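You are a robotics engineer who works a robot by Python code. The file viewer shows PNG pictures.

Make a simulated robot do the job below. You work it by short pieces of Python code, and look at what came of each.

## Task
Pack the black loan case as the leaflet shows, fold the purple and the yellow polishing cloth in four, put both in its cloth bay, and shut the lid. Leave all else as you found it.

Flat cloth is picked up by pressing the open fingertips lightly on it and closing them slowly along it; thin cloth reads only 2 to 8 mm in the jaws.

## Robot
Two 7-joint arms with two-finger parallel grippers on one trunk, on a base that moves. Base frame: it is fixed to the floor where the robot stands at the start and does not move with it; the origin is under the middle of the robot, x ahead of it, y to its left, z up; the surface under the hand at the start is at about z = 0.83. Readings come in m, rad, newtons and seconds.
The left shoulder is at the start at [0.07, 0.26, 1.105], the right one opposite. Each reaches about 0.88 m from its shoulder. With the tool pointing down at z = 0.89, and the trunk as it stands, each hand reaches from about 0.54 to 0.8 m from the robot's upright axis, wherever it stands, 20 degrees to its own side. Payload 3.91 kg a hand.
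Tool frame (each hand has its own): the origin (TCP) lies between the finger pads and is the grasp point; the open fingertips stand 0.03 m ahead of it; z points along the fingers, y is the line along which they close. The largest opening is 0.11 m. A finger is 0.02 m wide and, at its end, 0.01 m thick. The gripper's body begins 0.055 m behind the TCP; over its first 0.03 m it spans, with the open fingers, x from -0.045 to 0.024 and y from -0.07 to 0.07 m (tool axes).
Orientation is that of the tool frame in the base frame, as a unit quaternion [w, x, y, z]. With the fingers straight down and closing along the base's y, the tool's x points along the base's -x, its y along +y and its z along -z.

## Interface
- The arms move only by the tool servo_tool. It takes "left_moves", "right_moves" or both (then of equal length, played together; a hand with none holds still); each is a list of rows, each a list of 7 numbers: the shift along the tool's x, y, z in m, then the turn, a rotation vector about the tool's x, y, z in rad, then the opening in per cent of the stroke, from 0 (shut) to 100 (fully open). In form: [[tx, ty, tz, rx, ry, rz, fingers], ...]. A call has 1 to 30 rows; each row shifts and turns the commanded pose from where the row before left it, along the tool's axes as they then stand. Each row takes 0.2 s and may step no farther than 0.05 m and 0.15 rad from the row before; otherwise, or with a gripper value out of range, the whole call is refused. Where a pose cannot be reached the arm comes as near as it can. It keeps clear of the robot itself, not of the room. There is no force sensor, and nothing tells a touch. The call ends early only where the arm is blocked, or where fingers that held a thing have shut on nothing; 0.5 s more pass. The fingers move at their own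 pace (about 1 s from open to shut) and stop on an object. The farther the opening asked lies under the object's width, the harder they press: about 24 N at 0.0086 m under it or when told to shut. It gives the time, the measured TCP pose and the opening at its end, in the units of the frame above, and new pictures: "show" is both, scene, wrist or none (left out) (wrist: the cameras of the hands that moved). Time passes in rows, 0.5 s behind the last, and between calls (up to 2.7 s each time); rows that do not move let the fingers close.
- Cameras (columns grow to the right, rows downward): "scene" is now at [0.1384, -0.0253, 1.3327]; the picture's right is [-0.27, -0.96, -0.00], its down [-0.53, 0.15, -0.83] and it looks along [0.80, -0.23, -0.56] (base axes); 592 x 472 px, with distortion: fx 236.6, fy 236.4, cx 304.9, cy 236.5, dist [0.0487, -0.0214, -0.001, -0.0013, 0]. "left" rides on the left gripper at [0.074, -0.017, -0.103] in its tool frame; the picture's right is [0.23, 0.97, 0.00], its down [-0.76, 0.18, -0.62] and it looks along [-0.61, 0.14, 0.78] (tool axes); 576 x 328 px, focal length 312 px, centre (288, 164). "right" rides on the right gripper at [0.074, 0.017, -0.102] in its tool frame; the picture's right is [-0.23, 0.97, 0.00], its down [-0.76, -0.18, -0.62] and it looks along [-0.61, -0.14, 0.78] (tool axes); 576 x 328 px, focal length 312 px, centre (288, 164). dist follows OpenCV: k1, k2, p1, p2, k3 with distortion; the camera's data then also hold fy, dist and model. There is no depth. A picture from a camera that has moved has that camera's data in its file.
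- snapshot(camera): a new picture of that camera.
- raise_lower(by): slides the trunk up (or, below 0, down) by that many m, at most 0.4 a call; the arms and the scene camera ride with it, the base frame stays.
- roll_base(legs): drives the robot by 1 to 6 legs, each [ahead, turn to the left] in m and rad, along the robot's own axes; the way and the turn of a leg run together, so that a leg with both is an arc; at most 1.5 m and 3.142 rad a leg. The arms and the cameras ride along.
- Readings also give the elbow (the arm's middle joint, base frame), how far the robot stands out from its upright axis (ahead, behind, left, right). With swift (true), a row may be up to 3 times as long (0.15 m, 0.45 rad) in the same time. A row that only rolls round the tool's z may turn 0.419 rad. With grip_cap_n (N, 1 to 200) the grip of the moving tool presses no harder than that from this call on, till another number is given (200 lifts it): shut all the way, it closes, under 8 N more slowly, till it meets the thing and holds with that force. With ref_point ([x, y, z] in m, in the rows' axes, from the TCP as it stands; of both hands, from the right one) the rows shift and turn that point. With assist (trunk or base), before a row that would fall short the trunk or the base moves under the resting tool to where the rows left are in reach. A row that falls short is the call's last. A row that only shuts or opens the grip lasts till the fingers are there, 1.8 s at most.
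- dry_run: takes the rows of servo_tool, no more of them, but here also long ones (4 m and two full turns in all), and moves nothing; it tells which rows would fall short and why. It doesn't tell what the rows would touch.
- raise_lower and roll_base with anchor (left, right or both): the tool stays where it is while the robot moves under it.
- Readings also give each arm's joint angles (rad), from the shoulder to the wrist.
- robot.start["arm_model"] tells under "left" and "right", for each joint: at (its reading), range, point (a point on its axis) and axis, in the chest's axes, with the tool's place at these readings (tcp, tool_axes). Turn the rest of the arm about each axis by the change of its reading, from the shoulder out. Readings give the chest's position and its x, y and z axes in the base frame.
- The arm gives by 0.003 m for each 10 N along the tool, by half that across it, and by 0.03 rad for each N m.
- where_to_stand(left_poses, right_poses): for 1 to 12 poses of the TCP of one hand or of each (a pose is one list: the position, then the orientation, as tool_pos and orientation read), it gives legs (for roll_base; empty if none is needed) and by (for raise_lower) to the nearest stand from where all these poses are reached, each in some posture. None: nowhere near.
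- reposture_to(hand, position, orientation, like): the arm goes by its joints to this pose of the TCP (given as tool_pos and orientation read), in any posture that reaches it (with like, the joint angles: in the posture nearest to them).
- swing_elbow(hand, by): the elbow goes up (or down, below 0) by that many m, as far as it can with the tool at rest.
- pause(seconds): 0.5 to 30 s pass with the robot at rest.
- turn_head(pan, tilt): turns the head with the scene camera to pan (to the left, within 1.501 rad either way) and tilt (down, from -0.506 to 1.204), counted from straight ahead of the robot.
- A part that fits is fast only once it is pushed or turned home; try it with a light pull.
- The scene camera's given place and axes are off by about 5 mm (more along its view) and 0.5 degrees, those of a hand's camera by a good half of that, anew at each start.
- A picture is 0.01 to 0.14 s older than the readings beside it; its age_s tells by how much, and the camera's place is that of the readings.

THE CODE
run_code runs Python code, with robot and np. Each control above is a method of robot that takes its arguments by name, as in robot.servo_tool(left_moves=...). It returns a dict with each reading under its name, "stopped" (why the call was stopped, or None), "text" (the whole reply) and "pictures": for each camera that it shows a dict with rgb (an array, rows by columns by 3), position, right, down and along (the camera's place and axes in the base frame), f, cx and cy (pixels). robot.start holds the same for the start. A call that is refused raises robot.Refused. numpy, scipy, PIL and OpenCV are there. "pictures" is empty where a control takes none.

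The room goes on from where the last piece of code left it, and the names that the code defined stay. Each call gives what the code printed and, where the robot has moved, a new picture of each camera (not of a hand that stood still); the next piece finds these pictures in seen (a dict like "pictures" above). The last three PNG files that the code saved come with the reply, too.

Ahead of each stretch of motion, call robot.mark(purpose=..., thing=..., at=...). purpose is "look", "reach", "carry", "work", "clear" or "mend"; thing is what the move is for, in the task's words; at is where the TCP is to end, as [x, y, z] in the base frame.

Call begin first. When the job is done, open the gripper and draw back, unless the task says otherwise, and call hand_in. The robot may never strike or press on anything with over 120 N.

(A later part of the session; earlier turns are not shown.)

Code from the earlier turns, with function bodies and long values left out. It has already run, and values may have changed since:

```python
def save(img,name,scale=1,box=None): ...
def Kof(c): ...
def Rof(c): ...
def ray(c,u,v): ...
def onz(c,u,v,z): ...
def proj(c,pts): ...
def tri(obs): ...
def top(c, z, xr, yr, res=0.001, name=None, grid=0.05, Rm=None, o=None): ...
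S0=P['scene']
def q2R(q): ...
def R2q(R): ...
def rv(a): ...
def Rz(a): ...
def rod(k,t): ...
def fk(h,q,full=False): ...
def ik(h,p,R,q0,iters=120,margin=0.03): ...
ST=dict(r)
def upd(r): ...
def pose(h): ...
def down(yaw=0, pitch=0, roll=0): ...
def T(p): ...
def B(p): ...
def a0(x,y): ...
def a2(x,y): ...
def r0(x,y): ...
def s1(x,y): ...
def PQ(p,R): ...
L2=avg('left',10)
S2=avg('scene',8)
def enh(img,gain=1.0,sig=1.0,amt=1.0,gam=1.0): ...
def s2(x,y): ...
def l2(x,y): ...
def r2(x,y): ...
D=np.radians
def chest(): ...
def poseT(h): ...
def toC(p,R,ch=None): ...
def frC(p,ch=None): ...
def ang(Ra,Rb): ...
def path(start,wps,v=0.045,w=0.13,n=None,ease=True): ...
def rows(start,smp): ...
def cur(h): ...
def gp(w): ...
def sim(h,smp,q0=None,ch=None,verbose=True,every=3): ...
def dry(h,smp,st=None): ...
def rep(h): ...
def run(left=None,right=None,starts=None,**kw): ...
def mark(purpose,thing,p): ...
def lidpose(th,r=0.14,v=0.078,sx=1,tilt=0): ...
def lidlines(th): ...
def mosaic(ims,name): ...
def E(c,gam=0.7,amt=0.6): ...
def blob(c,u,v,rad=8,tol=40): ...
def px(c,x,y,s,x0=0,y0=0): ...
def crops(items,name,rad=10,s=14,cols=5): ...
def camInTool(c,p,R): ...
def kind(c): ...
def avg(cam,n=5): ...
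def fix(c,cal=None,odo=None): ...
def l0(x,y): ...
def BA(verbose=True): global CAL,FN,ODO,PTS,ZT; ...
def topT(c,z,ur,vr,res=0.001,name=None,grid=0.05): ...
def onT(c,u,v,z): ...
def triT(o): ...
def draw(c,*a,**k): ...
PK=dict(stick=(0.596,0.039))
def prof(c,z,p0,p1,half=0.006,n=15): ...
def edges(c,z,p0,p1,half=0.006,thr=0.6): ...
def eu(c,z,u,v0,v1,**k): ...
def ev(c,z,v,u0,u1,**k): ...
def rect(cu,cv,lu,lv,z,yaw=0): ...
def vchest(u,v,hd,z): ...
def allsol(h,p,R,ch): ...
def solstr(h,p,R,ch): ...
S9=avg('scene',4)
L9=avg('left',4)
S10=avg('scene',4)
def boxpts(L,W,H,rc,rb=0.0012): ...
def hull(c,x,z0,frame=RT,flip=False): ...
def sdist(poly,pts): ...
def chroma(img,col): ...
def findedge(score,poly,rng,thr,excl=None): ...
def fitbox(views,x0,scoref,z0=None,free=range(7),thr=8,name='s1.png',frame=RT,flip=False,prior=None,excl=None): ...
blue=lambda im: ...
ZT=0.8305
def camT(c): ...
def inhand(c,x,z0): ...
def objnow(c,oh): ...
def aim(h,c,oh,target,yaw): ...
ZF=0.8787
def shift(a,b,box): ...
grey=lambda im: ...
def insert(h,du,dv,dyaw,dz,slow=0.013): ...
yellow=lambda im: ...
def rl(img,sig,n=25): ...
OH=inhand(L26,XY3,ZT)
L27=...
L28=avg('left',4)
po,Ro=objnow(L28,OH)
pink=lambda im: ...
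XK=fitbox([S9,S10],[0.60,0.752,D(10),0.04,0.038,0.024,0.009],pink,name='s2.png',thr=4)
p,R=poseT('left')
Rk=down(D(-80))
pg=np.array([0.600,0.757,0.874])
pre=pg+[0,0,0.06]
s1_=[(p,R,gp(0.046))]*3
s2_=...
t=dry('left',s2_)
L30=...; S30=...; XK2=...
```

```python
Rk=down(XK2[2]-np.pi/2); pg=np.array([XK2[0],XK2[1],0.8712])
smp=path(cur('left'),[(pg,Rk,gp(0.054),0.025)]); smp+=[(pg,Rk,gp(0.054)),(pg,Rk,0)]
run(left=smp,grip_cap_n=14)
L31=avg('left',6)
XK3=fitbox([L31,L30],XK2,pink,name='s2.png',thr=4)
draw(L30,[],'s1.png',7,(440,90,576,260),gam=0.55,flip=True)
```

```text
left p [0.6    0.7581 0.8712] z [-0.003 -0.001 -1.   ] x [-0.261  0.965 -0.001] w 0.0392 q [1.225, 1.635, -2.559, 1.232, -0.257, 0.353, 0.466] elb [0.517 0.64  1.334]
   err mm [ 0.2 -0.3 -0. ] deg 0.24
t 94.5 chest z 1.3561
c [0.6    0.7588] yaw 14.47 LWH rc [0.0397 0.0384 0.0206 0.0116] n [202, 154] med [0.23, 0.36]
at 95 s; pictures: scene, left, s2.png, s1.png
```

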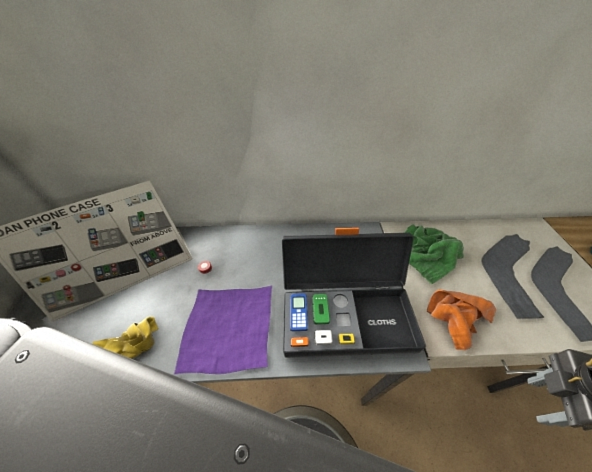

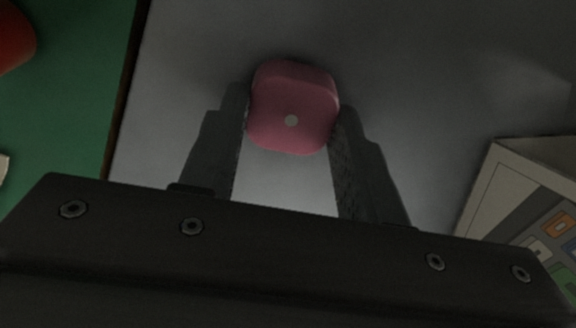

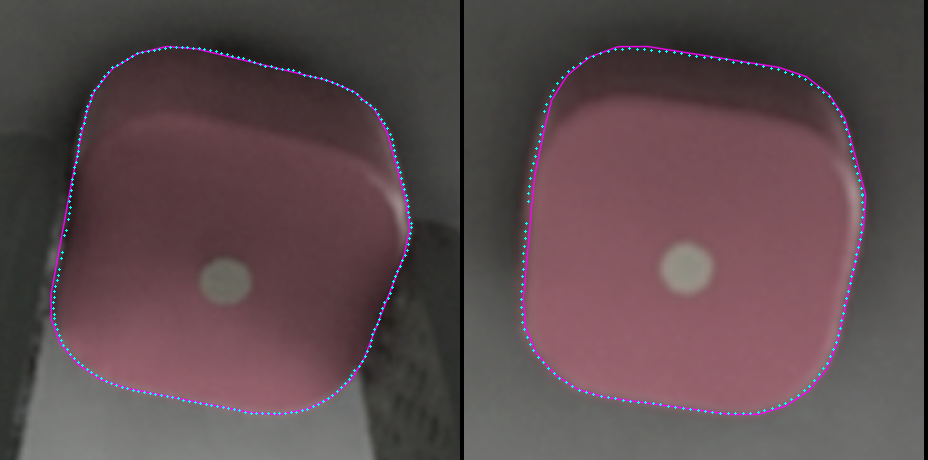

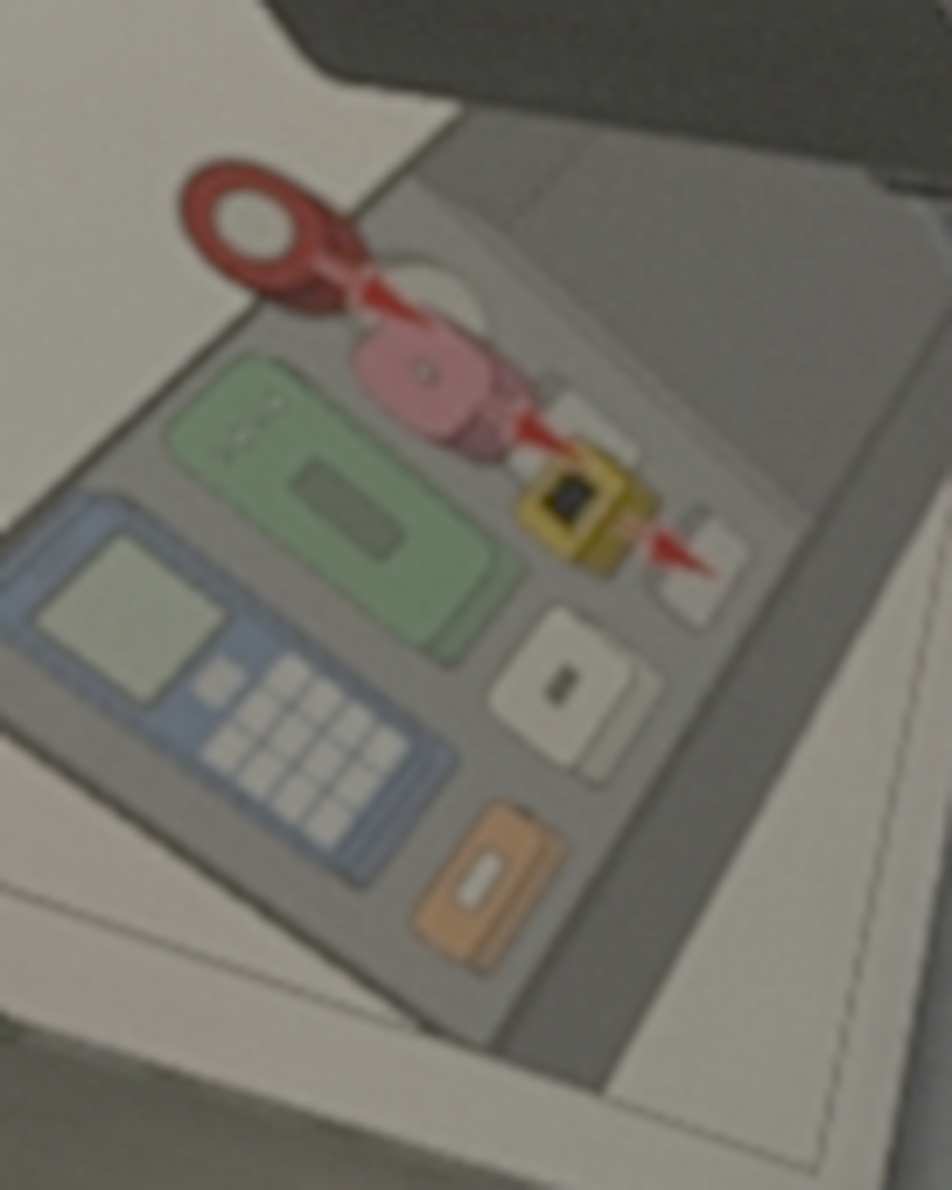

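```python
XK4=fitbox([L31],XK3,pink,free=[0,1,2],name='s2.png',thr=4)
b=blob(L31,291,120,12,18); print('dot',onT(*b,ZT+XK4[5]))
OH=inhand(L31,XK4,ZT)
PK['pink']=(0.6513,-0.0898)
pa,Ra=aim('left',L31,OH,[*PK['pink'],ZF+0.024],D(-90.3)); print(pa,Ra[:,0],Ra[:,2])
smp=path(cur('left'),[(pg+[0,-0.005,0.05],Rk,0,0.03),(np.array([0.62,0.68,0.965]),down(D(-82)),0),(np.array([0.665,0.5,0.975]),down(D(-105)),0),(np.array([0.685,0.3,0.975]),down(D(-132)),0),(np.array([0.67,0.1,0.975]),down(D(-160)),0),(np.array([pa[0],pa[1]+0.02,0.97]),Ra,0),(pa,Ra,0,0.022)])
t=dry('left',smp);print(t,len(smp))
if 'every' in t:
    mark('carry','pink box',pa-[0,0,0.033])
    run(left=smp)
    L32=avg('left',6)
    po,Ro=objnow(L32,OH); print(po,Ro[:,0],Ro[:,2])
    draw(L32,[rect(*PK['pink'],0.040,0.042,ZF),rect(po[0],po[1],XK4[3],XK4[4],po[2]+XK4[5],np.arctan2(Ro[1,0],Ro[0,0]))],'s1.png',2.5)
    topT(E(L32,0.6),ZF,(0.58,0.72),(-0.15,0.02),0.0002,'t0.png',0.01)
    c=L32;z=ZF
    print('pink',ev(c,z,-0.069,0.662,0.667,half=0.004,thr=0.3),ev(c,z,-0.111,0.664,0.668,half=0.004,thr=0.3),eu(c,z,0.671,-0.10,-0.08,half=0.004,thr=0.3))
```

```text
c [0.6002 0.7589] yaw 14.63 LWH rc [0.0397 0.0384 0.0206 0.0116] n [206] med [0.24]
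dot [0.6002 0.7583 0.8511]
[ 0.6506 -0.0894  0.9434] [ 1.      0.0032 -0.0006] [-0.0006  0.0028 -1.    ]
every row is in reach 23
left p [ 0.6481 -0.0896  0.9413] z [ 0.003  0.003 -1.   ] x [ 1.    -0.001  0.003] w 0.0392 q [1.459, -0.058, -1.986, 1.637, -1.173, -0.14, 0.466] elb [0.737 0.104 1.302]
   err mm [-2.5 -0.2 -2.1] deg 0.32
t 99.8 chest z 1.3566
[ 0.6504 -0.0898  0.9008] [-0.0097 -1.      0.0011] [-0.0042  0.0011  1.    ]
pink [(-0.0722, -0.4), (-0.0683, 3.2)] [(-0.1105, -1.6), (-0.1084, 1.3)] [(0.6716, 1.0), (0.6677, -0.5)]
at 100 s; pictures: scene, left, s2.png, s1.png, t0.png
```

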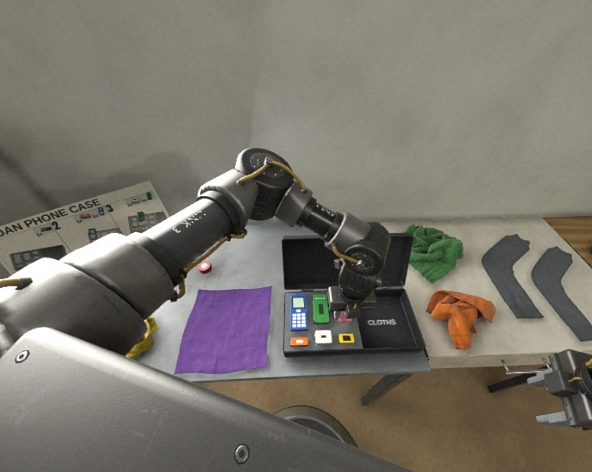

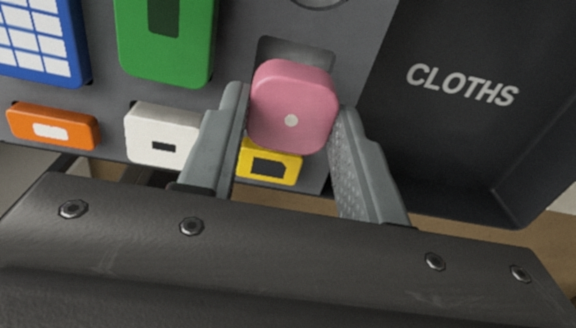

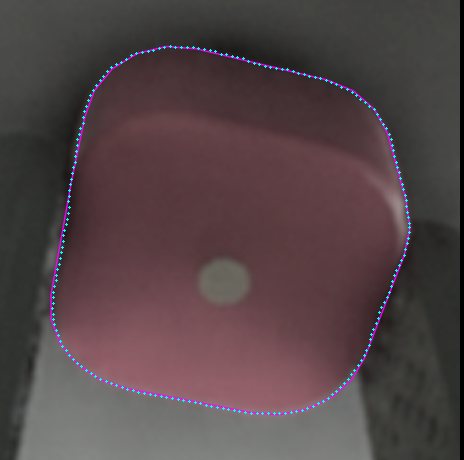

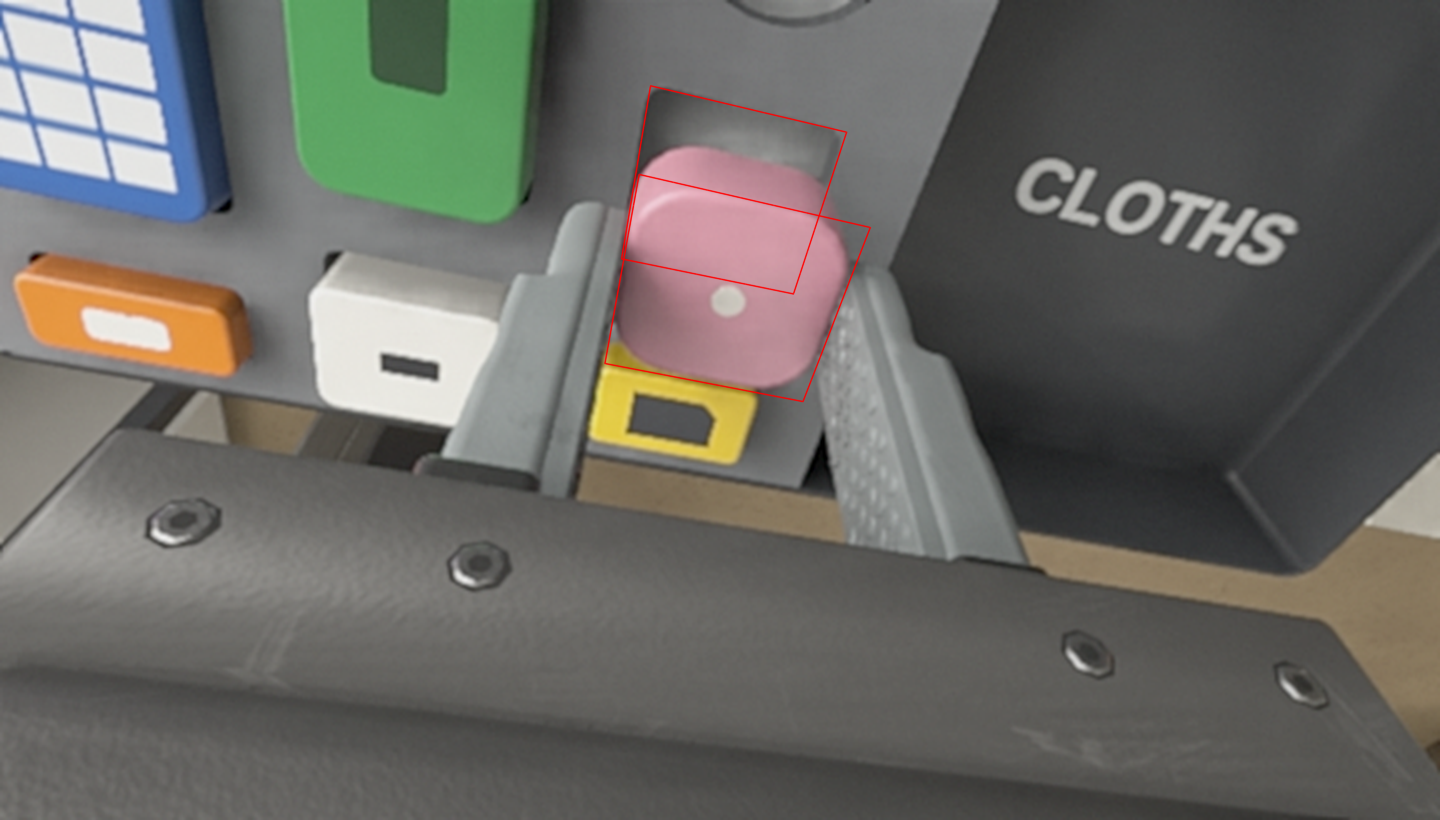

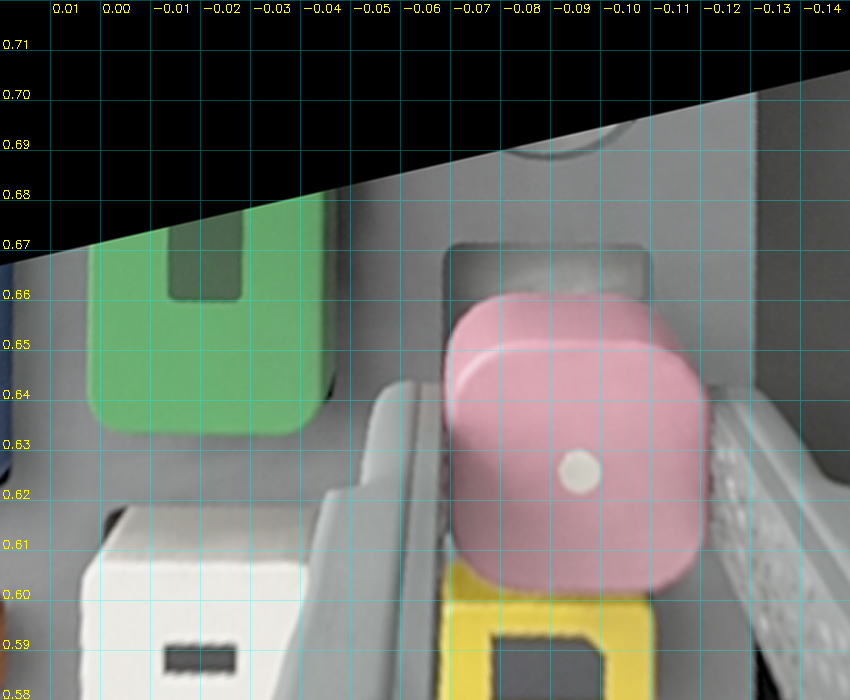

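```python
insert('left',0.0010,0.0004,D(0.2),-0.0297,slow=0.013)
L33=avg('left',4)
po,Ro=objnow(L33,OH); print(po,Ro[:,0],Ro[:,2],shift(L32,L33,(270,100,312,140)))
draw(L33,[],'s1.png',4,(150,0,450,200))
red=lambda im: chroma(im,(200,40,40))
XR=fitbox([L9,L2],[0.8825,0.3755,0,0.044,0.044,0.019,0.022],red,name='s2.png')
```

```text
left p [ 0.6492 -0.0885  0.9118] z [ 0.003  0.003 -1.   ] x [1.    0.001 0.003] w 0.0392 q [1.403, -0.065, -2.021, 1.574, -1.136, -0.171, 0.415] elb [0.731 0.103 1.281]
   err mm [0.  0.7 0.2] deg 0.09
t 101.0 chest z 1.3566
[ 0.6516 -0.0886  0.8711] [-0.0088 -1.      0.0002] [-0.0032  0.0002  1.    ] (0.942, array([[ 1.   , -0.021,  0.158],
       [ 0.021,  1.   , -0.343]], dtype=float32))
c [0.8825 0.3756] yaw -0.54 LWH rc [0.044  0.0439 0.0187 0.022 ] n [115, 58] med [0.15, 0.28]
at 101 s; pictures: scene, left, s1.png, s2.png
```

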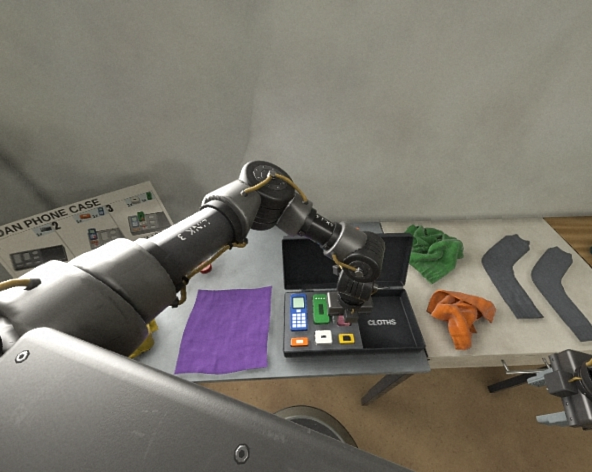

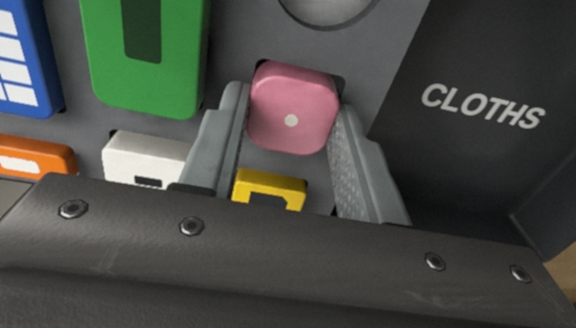

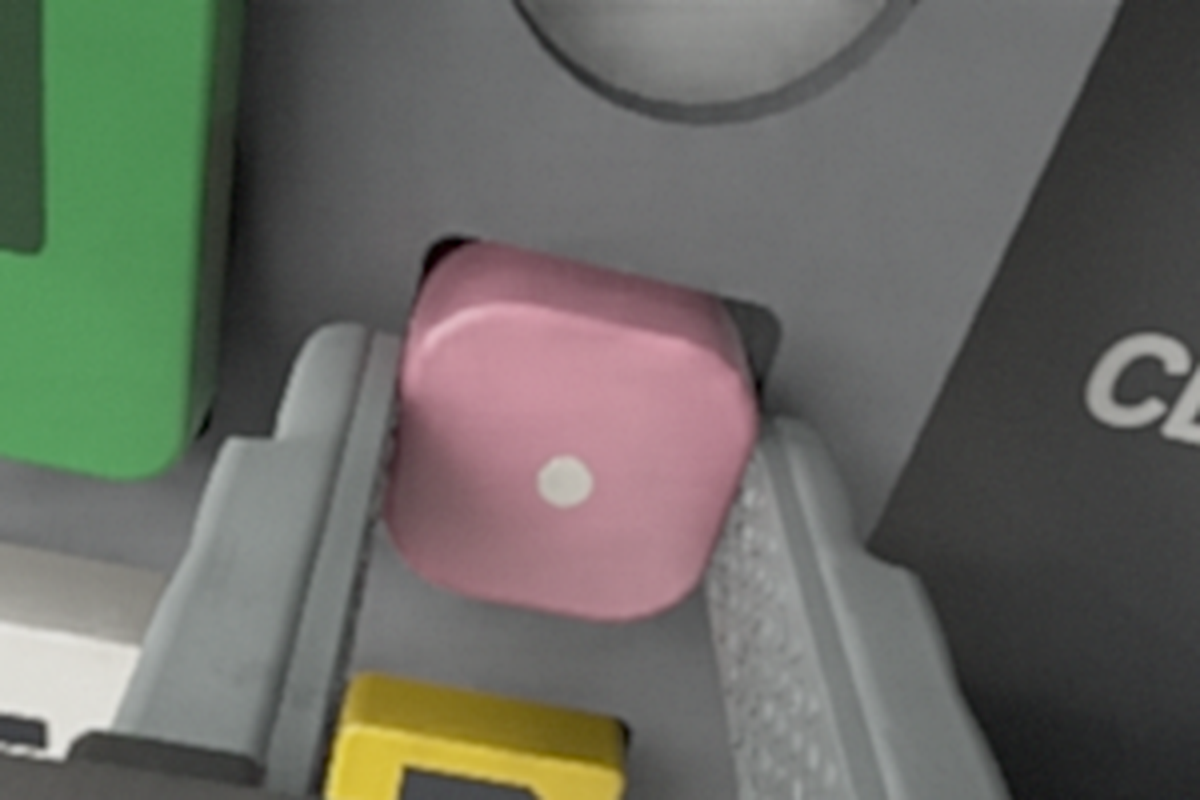

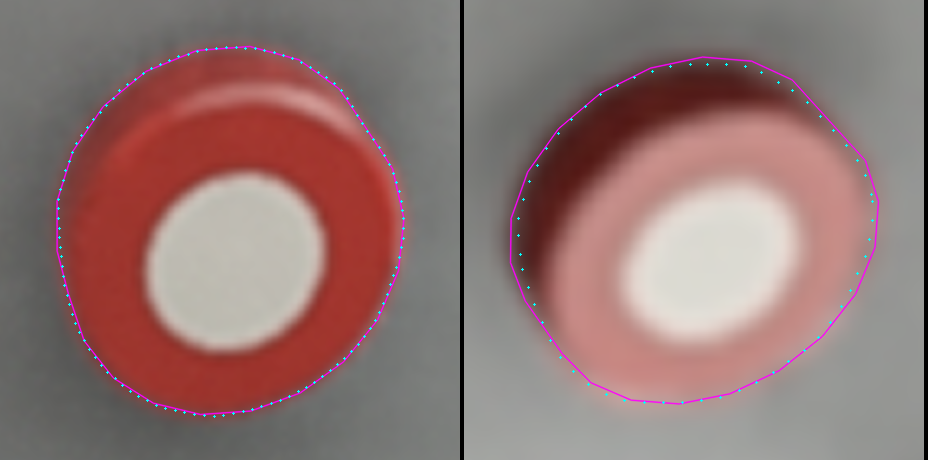

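```python
p,R=poseT('left')
Rr=down(D(-95)); pg=np.array([XR[0],XR[1],0.8708]); pre=pg+[0,0,0.05]
s1_=[(p,R,gp(0.046))]*3
s2_=path((p,R,gp(0.046)),[(p+[0,0,0.045],R,gp(0.046),0.03),(np.array([0.68,0.17,0.97]),down(D(-140)),gp(0.06)),(np.array([0.85,0.35,0.955]),Rr,gp(0.06)),(pre,Rr,gp(0.06))])
t=dry('left',s2_);print(t,len(s2_))
if 'every' in t:
    mark('clear','pink box',p+[0,0,0.045])
    run(left=s1_); L34=avg('left',3); print(shift(L33,L34,(270,100,312,140)))
    mark('reach','red round part',pg)
    run(left=s2_)
    L35=avg('left',6);S35=avg('scene',4)
    def boxpts(L,W,H,rc,rb=0.0012):
        out=[]
        for z,ins in((0,rb),(rb,0),(H-rb,0),(H,rb)):
            for k,(a,b) in enumerate(((1,1),(-1,1),(-1,-1),(1,-1))):
                for t in np.linspace(0,np.pi/2,12)+k*np.pi/2:
                    out.append([a*(L/2-rc)+(rc-ins)*np.cos(t),b*(W/2-rc)+(rc-ins)*np.sin(t),z])
        return np.array(out)
    XR2=fitbox([L35,L9],XR,red,free=[0,1,3,4,5],name='s2.png')
    draw(L35,[],'s1.png',2)
    draw(S35,[],'s0.png',8,(270,270,430,370),gam=0.6)
```

```text
every row is in reach 16
left p [ 0.6491 -0.0889  0.9118] z [ 0.003  0.003 -1.   ] x [1.    0.01  0.003] w 0.0462 q [1.403, -0.065, -2.019, 1.573, -1.138, -0.171, 0.422] elb [0.731 0.103 1.28 ]
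   err mm [-0.1 -0.3  0. ] deg 0.51
t 102.0 chest z 1.3566
(0.916, array([[ 1.   , -0.024, -0.209],
       [ 0.024,  1.   , -0.852]], dtype=float32))
left p [0.8854 0.3741 0.9215] z [ 0.     0.004 -1.   ] x [0.09  0.996 0.004] w 0.0581 q [1.445, 0.988, -2.032, 1.386, -1.005, 0.028, 0.679] elb [0.72  0.483 1.313]
   err mm [ 2.9 -1.5  0.7] deg 0.30
t 105.7 chest z 1.3559
c [0.8824 0.3755] yaw -0.54 LWH rc [0.0439 0.0439 0.0187 0.022 ] n [162, 115] med [0.1, 0.1]
at 106 s; pictures: scene, left, s2.png, s1.png, s0.png
```

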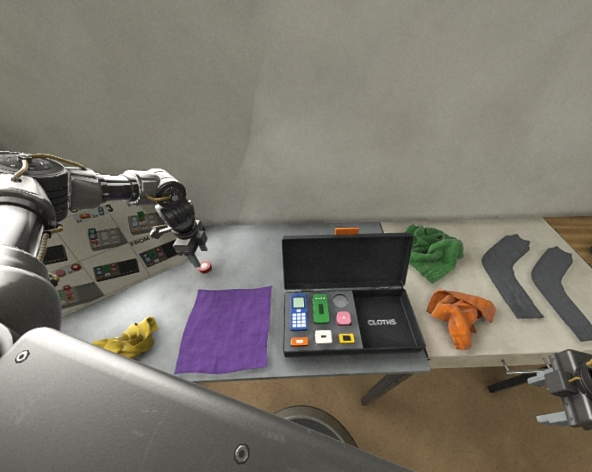

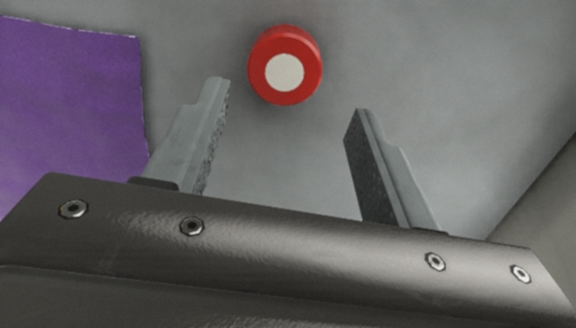

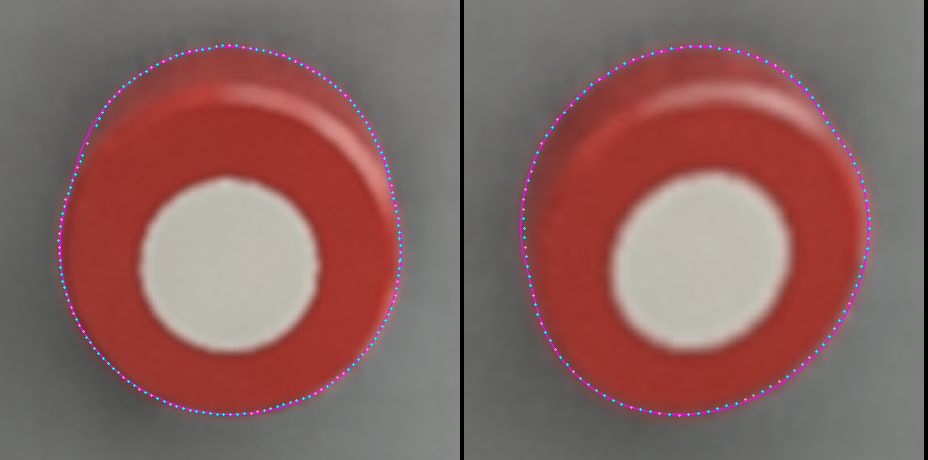

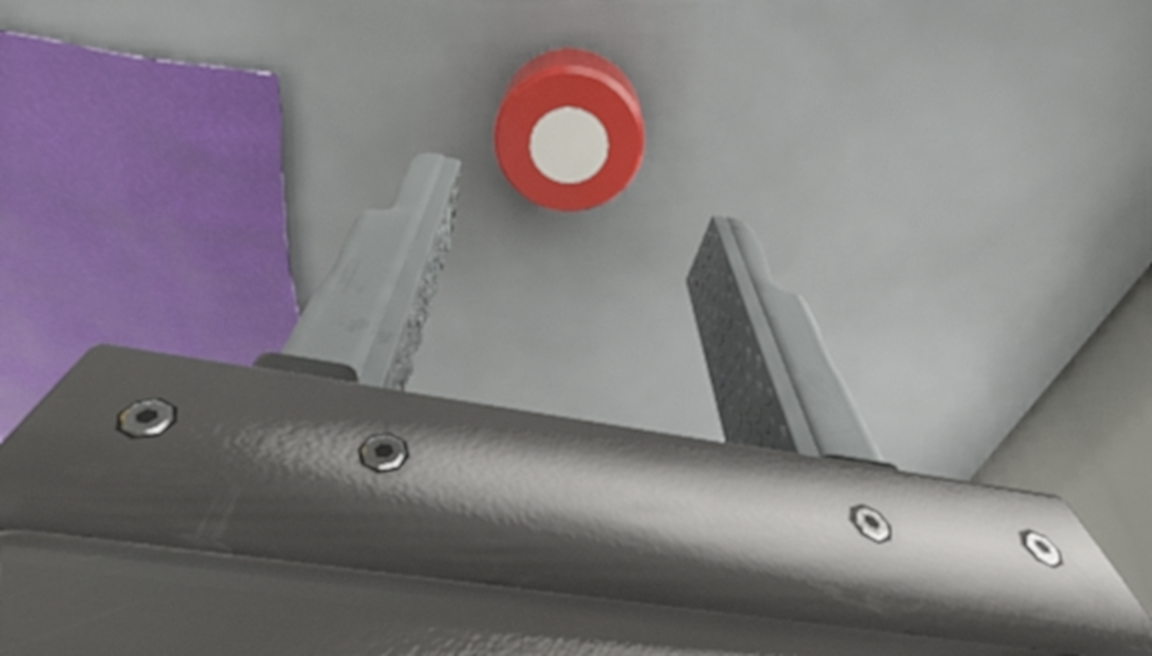

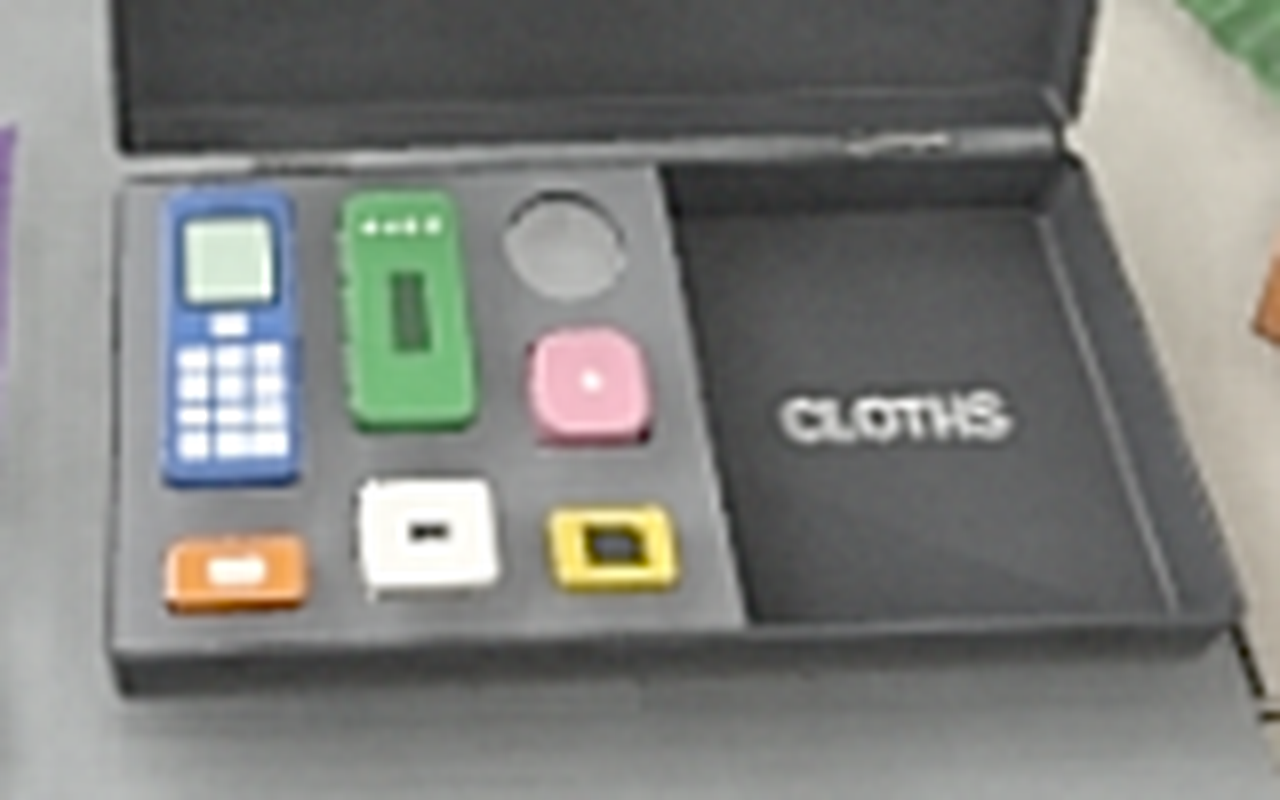

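```python
pg=np.array([XR2[0],XR2[1],0.8705])
smp=path(cur('left'),[(pg,Rr,gp(0.058),0.025)]); smp+=[(pg,Rr,gp(0.058)),(pg,Rr,0)]
run(left=smp,grip_cap_n=14)
L36=avg('left',5)
XR3=fitbox([L36],XR2,red,free=[0,1],name='s2.png'); XR3[2]=0
OH=inhand(L36,XR3,ZT)
PK['red']=(0.7112,-0.0903)
pa,Ra=aim('left',L36,OH,[*PK['red'],ZF+0.022],D(-40)); print(pa,Ra[:,0],Ra[:,2])
smp=path(cur('left'),[(pg+[-0.003,0,0.04],Rr,0,0.03),(np.array([0.80,0.30,0.96]),down(D(-105)),0),(np.array([0.70,0.17,0.965]),down(D(-125)),0),(np.array([0.70,-0.06,0.962]),Ra,0),(pa+[0,0,0.008],Ra,0,0.03),(pa,Ra,0,0.02)])
t=dry('left',smp);print(t,len(smp))
if 'every' in t and abs(ST['left_grip_width']-0.043)<0.002:
    mark('carry','red round part',pa-[0,0,0.03])
    run(left=smp)
    L37=avg('left',6)
    po,Ro=objnow(L37,OH); print(po,Ro[:,0],Ro[:,2])
    circ=lambda u,v,r_,z:[np.array([u+r_*np.cos(a),v+r_*np.sin(a),z]) for a in np.linspace(0,2*np.pi,25)]
    draw(L37,[circ(*PK['red'],0.023,ZF),circ(po[0],po[1],0.022,po[2]+XR2[5])],'s1.png',4,(150,0,450,200))
    topT(E(L37,0.6),ZF,(0.65,0.76),(-0.15,-0.03),0.00015,'t0.png',0.01)
```

```text
left p [0.8822 0.376  0.8704] z [-0.002 -0.004 -1.   ] x [ 0.09   0.996 -0.004] w 0.0425 q [1.335, 0.934, -2.065, 1.283, -0.874, 0.047, 0.658] elb [0.724 0.468 1.285]
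   err mm [-0.2  0.5 -0.1] deg 0.28
t 108.2 chest z 1.357
c [0.8826 0.3768] yaw -0.54 LWH rc [0.0439 0.0439 0.0187 0.022 ] n [181] med [0.14]
[ 0.7104 -0.0906  0.9406] [ 0.709   0.7052 -0.0037] [-0.0037 -0.0015 -1.    ]
every row is in reach 16
left p [ 0.7107 -0.0909  0.9399] z [-0.007 -0.004 -1.   ] x [ 0.708  0.706 -0.008] w 0.0425 q [1.435, 0.002, -1.934, 1.442, -1.19, -0.082, 1.011] elb [0.745 0.123 1.295]
   err mm [ 0.3 -0.3 -0.7] deg 0.26
t 111.9 chest z 1.357
[ 0.7119 -0.0902  0.9   ] [ 0.7681 -0.6403 -0.0032] [0.0045 0.0004 1.    ]
at 112 s; pictures: scene, left, s2.png, s1.png, t0.png
```

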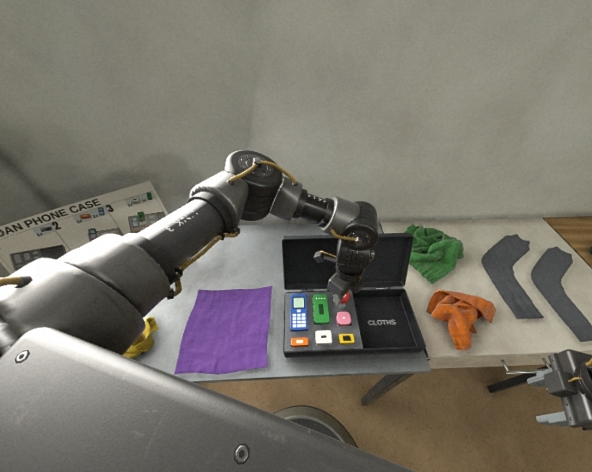

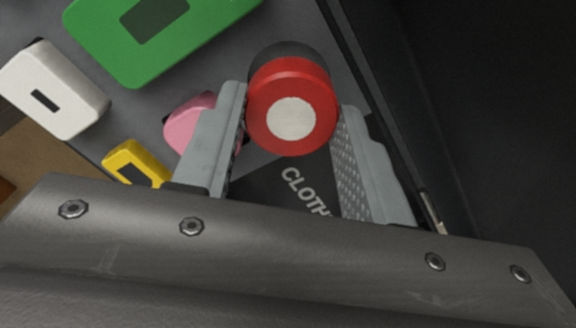

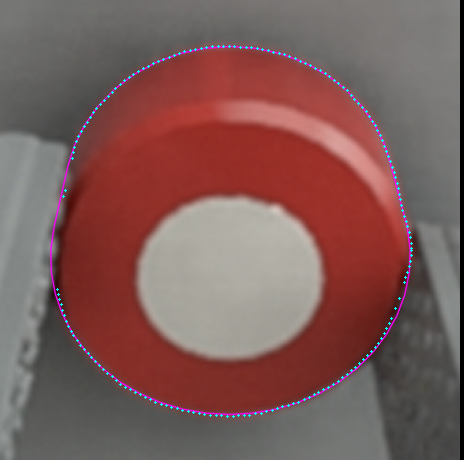

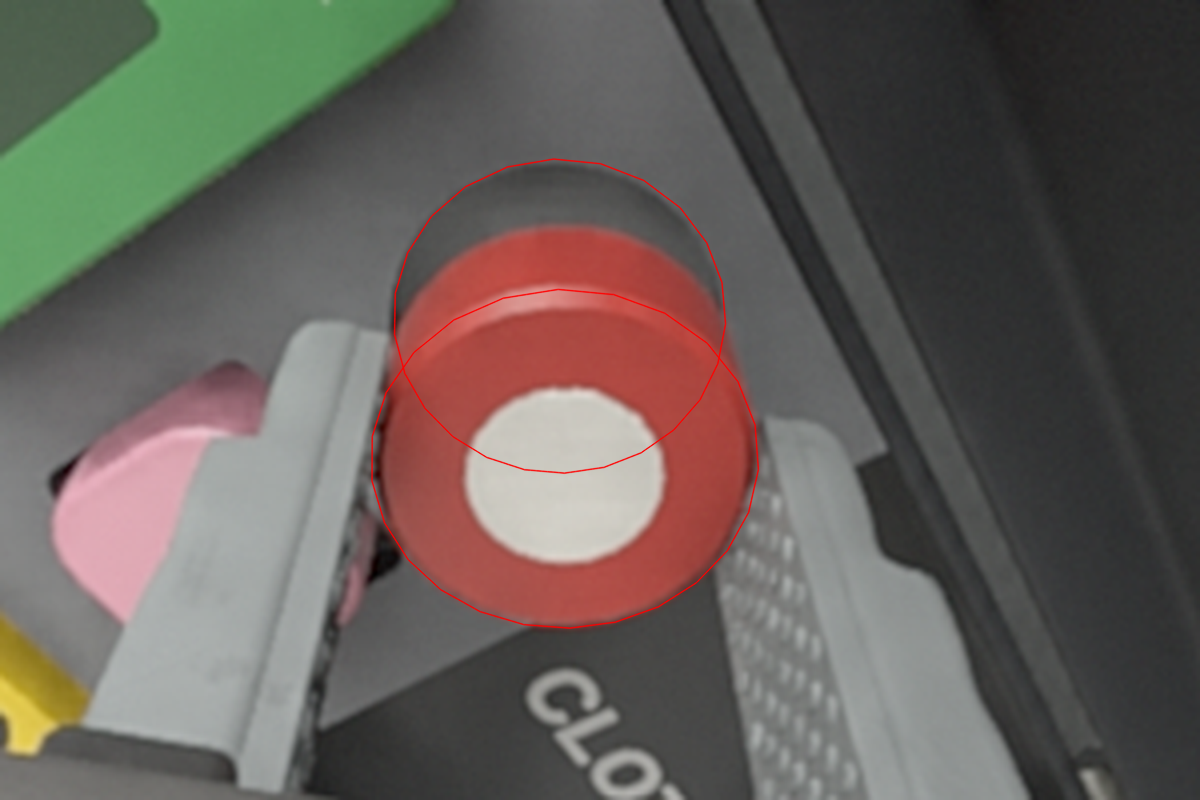

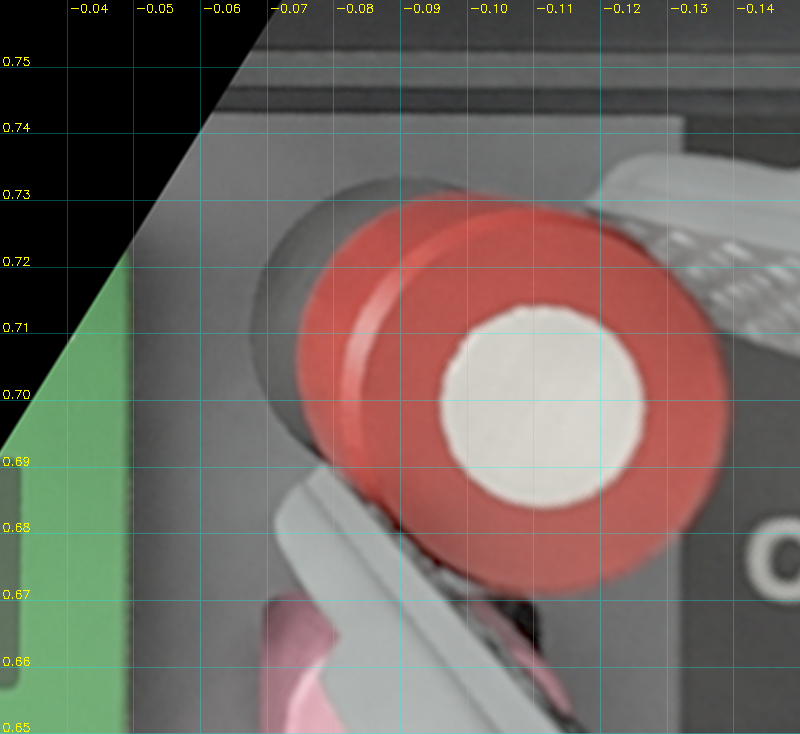

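```python
insert('left',-0.0013,-0.0003,0,-0.0283,slow=0.013)
L38=avg('left',4)
po,Ro=objnow(L38,OH); print(po,Ro[:,2],shift(L37,L38,(262,90,322,146)))
draw(L38,[],'s1.png',4,(150,0,450,200))
mosaic([topT(E(c),0.833,(0.50,0.85),(0.08,0.70),0.001,None,0.05) for c in (S30,S9)],'t0.png')
```

```text
left p [ 0.7094 -0.0913  0.9116] z [-0.009 -0.002 -1.   ] x [ 0.707  0.708 -0.008] w 0.0425 q [1.396, -0.017, -1.986, 1.389, -1.133, -0.093, 0.983] elb [0.739 0.119 1.279]
   err mm [ 0.1 -0.1  0. ] deg 0.16
t 113.3 chest z 1.3571
[ 0.7106 -0.0906  0.8719] [ 0.0041 -0.0002  1.    ] (1.0, array([[ 1.   ,  0.001, -0.116],
       [-0.001,  1.   ,  0.08 ]], dtype=float32))
at 113 s; pictures: scene, left, s1.png, t0.png
```

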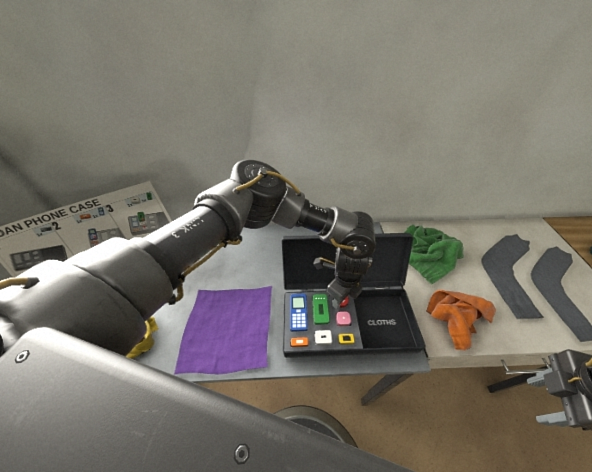

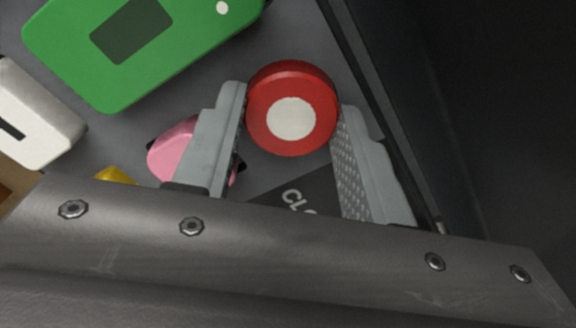

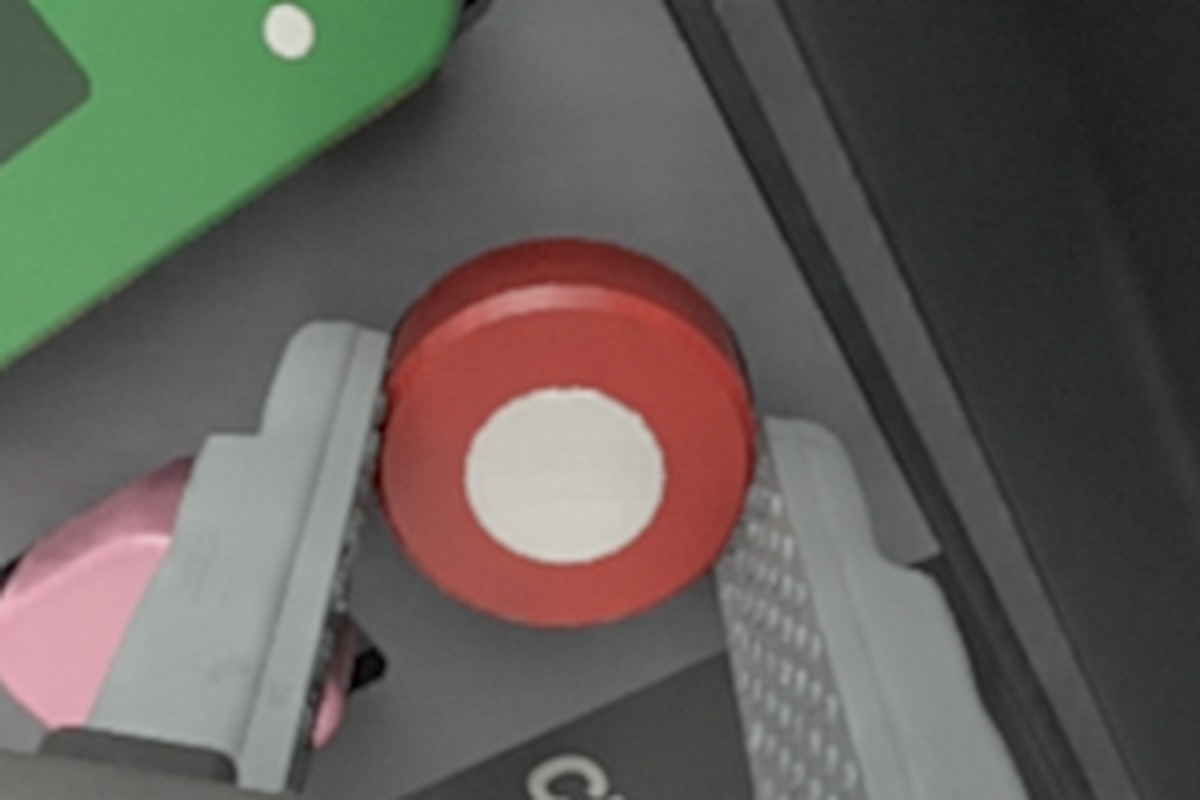

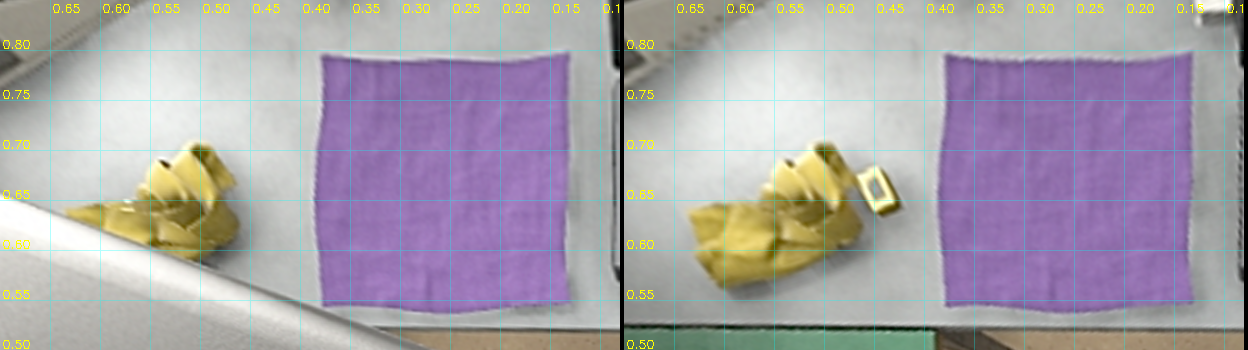

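```python
def lean(yaw,d,a):
    """tool down with this yaw, its body leaning by a toward the horizontal direction d (rad)"""
    return rv(a*np.array([-np.sin(d),np.cos(d),0]))@down(yaw)
def tip(p,R): return np.array(p,float)-0.03*R[:,2]
for hd,zc in ((15,1.357),(15,1.42),(22,1.40)):
    ch=vchest(0.25,0.056,D(hd),zc); print('heading',hd,zc)
    for h,p,R in [('left',(0.67,0.37,0.83),down(D(-90))),('left',(0.80,0.43,0.95),down(D(-90))),('left',(0.65,0.43,0.846),lean(D(-90),np.pi,D(35))),
              ('right',(0.67,0.147,0.83),down(D(90))),('right',(0.80,0.207,0.95),down(D(90))),('right',(0.65,0.207,0.846),lean(D(90),np.pi,D(35))),
              ('right',(0.69,0.32,0.83),down(D(180))),('right',(0.66,0.0,1.04),down(D(180))),('right',(0.66,-0.16,1.04),down(D(180))),('right',(0.657,-0.26,0.86),lean(D(180),D(-90),D(20))),('right',(0.657,-0.17,0.86),lean(D(180),D(90),D(20))),
              ('right',(0.71,-0.21,1.04),down(D(90))),('right',(0.61,-0.21,0.86),lean(D(90),np.pi,D(20)))]:
        print('%-5s %-22s'%(h,p),solstr(h,tip(p,R),R,ch))
```

```text
heading 15 1.357
left  (0.67, 0.37, 0.83)      (J6)  0.09   .    (J5)  (J5)  (J5)  (J5)  0.12  0.31  0.47  0.17
left  (0.8, 0.43, 0.95)       (J6)  0.01  (J5)  (J5)  (J5)  (J5)  (J5)  0.02  0.17  0.37  0.17
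left  (0.65, 0.43, 0.846)     0.12  0.40  0.60  0.59  0.58  0.58  0.57  0.57  0.57  0.47  0.17
right (0.67, 0.147, 0.83)     (J5)  (J5)  0.01   .    (J5)  (J5)  (J5)  (J5)  0.20  0.37  0.17
right (0.8, 0.207, 0.95)       .    (J6)  (J2)  (J5)  (J5)  (J5)  (J5)  (J5)  0.14  0.24  0.17
right (0.65, 0.207, 0.846)    (J5)  (J5)  (J5)  (J5)  (J5)  (J5)  0.23  (J5)  (J5)  (J5)  (J2)
right (0.69, 0.32, 0.83)       .     .     .     .    (J2)  (J2)   .     .     .     .     .  
right (0.66, 0.0, 1.04)       (J6)  (J5)  (J5)  (J5)  (J5)  (J5)  (J5)  (J5)  0.10  0.21  0.17
right (0.66, -0.16, 1.04)     (J6)  (J5)  (J5)  (J5)  (J5)  (J5)  (J5)  (J5)  (J4)  0.01  0.02
right (0.657, -0.26, 0.86)    (J6)  (J5)  0.06  0.35  0.53  0.54  0.53  0.53  0.53  0.47  0.17
right (0.657, -0.17, 0.86)    (J6)  (J5)  (J5)  (J5)  (J5)  (J5)  (J5)  (J5)  (J5)  0.04  0.17
right (0.71, -0.21, 1.04)     (J6)  (J6)  (J5)  (J5)  (J5)  (J5)  (J5)  (J5)  0.03  0.19  0.17
right (0.61, -0.21, 0.86)     (J2)  0.16  (J5)  (J5)  (J5)  0.10  0.16  0.16  0.16  0.16  0.16
heading 15 1.42
left  (0.67, 0.37, 0.83)       .     .    0.02  (J5)  (J5)  0.05  0.15  0.27  0.42  0.47  0.17
left  (0.8, 0.43, 0.95)        .     .    0.03  (J5)  (J5)  (J5)  0.04  0.13  0.25  0.43  0.17
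left  (0.65, 0.43, 0.846)     0.07  0.32  0.59  0.77  0.77  0.77  0.76  0.76  0.76  0.47  0.17
right (0.67, 0.147, 0.83)      .     .     .     .    (J5)  (J5)  0.06  0.17  0.31  0.35  0.17
right (0.8, 0.207, 0.95)       .     .     .    0.09  0.02  0.01  0.04  0.09  0.20  0.20  0.15
right (0.65, 0.207, 0.846)     .     .    (J2)  (J2)  (J2)   .     .     .    0.13  0.06  (J2)
right (0.69, 0.32, 0.83)       .     .     .     .     .     .     .     .     .     .     .  
right (0.66, 0.0, 1.04)       (J6)  (J5)  (J5)  (J5)  (J5)  (J5)  (J5)  (J5)  0.06  0.30  0.17
right (0.66, -0.16, 1.04)     (J6)  (J5)  (J5)  (J5)  (J5)  (J5)  (J5)  (J5)  0.06  0.12  0.12
right (0.657, -0.26, 0.86)    (J6)  (J5)  0.11  0.37  0.56  0.70  0.71  0.70  0.70  0.47  0.17
right (0.657, -0.17, 0.86)    (J6)  (J5)  (J5)  (J5)  (J5)  (J5)  (J5)  (J5)  (J5)  0.15  0.17
right (0.71, -0.21, 1.04)     (J6)  (J6)  (J5)  (J5)  (J5)  (J5)  (J5)  (J5)  0.12  0.28  0.17
right (0.61, -0.21, 0.86)     0.22  0.37  0.37  0.36  0.36  0.36  0.36  0.36  0.36  0.36  0.17
heading 22 1.4
left  (0.67, 0.37, 0.83)       .     .     .    (J5)  (J5)  0.00  0.10  0.21  0.36  0.47  0.17
left  (0.8, 0.43, 0.95)        .     .    0.31  0.19  0.14  0.12  0.12  0.13  0.19  0.35  0.17
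left  (0.65, 0.43, 0.846)     (J2)  0.18  0.47  0.72  0.79  0.79  0.79  0.78  0.77  0.47  0.17
right (0.67, 0.147, 0.83)     (J5)  (J5)  0.09  (J5)  (J5)  (J5)  (J5)  0.10  0.28  0.47  0.17
right (0.8, 0.207, 0.95)      (J5)  (J6)  0.07  (J5)  (J5)  (J5)  (J5)  0.03  0.20  0.41  0.17
right (0.65, 0.207, 0.846)    (J5)  (J5)  (J2)  (J2)  (J5)  (J5)  0.09  0.33  (J5)  (J5)  (J2)
right (0.69, 0.32, 0.83)       .    (J2)   .     .    0.08  0.06  (J2)   .     .     .    (J2)
right (0.66, 0.0, 1.04)       (J6)  (J5)  (J5)  (J5)  (J5)  (J5)  (J5)  (J5)  0.04  0.15  0.15
right (0.66, -0.16, 1.04)     (J6)  (J5)  (J5)  (J5)  (J5)  (J5)  (J5)  (J5)  (J4)  (J4)  (J4)
right (0.657, -0.26, 0.86)    (J6)  0.07  0.45  0.62  0.61  0.61  0.60  0.60  0.60  0.47  0.17
right (0.657, -0.17, 0.86)    (J6)  (J5)  (J5)  (J5)  (J5)  (J5)  (J5)  (J5)  (J5)  0.12  0.17
right (0.71, -0.21, 1.04)     (J6)  (J6)  (J5)  (J5)  (J5)  (J5)  (J5)  (J5)  0.09  0.17  0.17
right (0.61, -0.21, 0.86)     (J5)  (J5)  0.27  0.27  0.27  (J5)  (J5)  (J5)  0.27  0.27  0.17
at 113 s; pictures: none, as the robot has not moved
```

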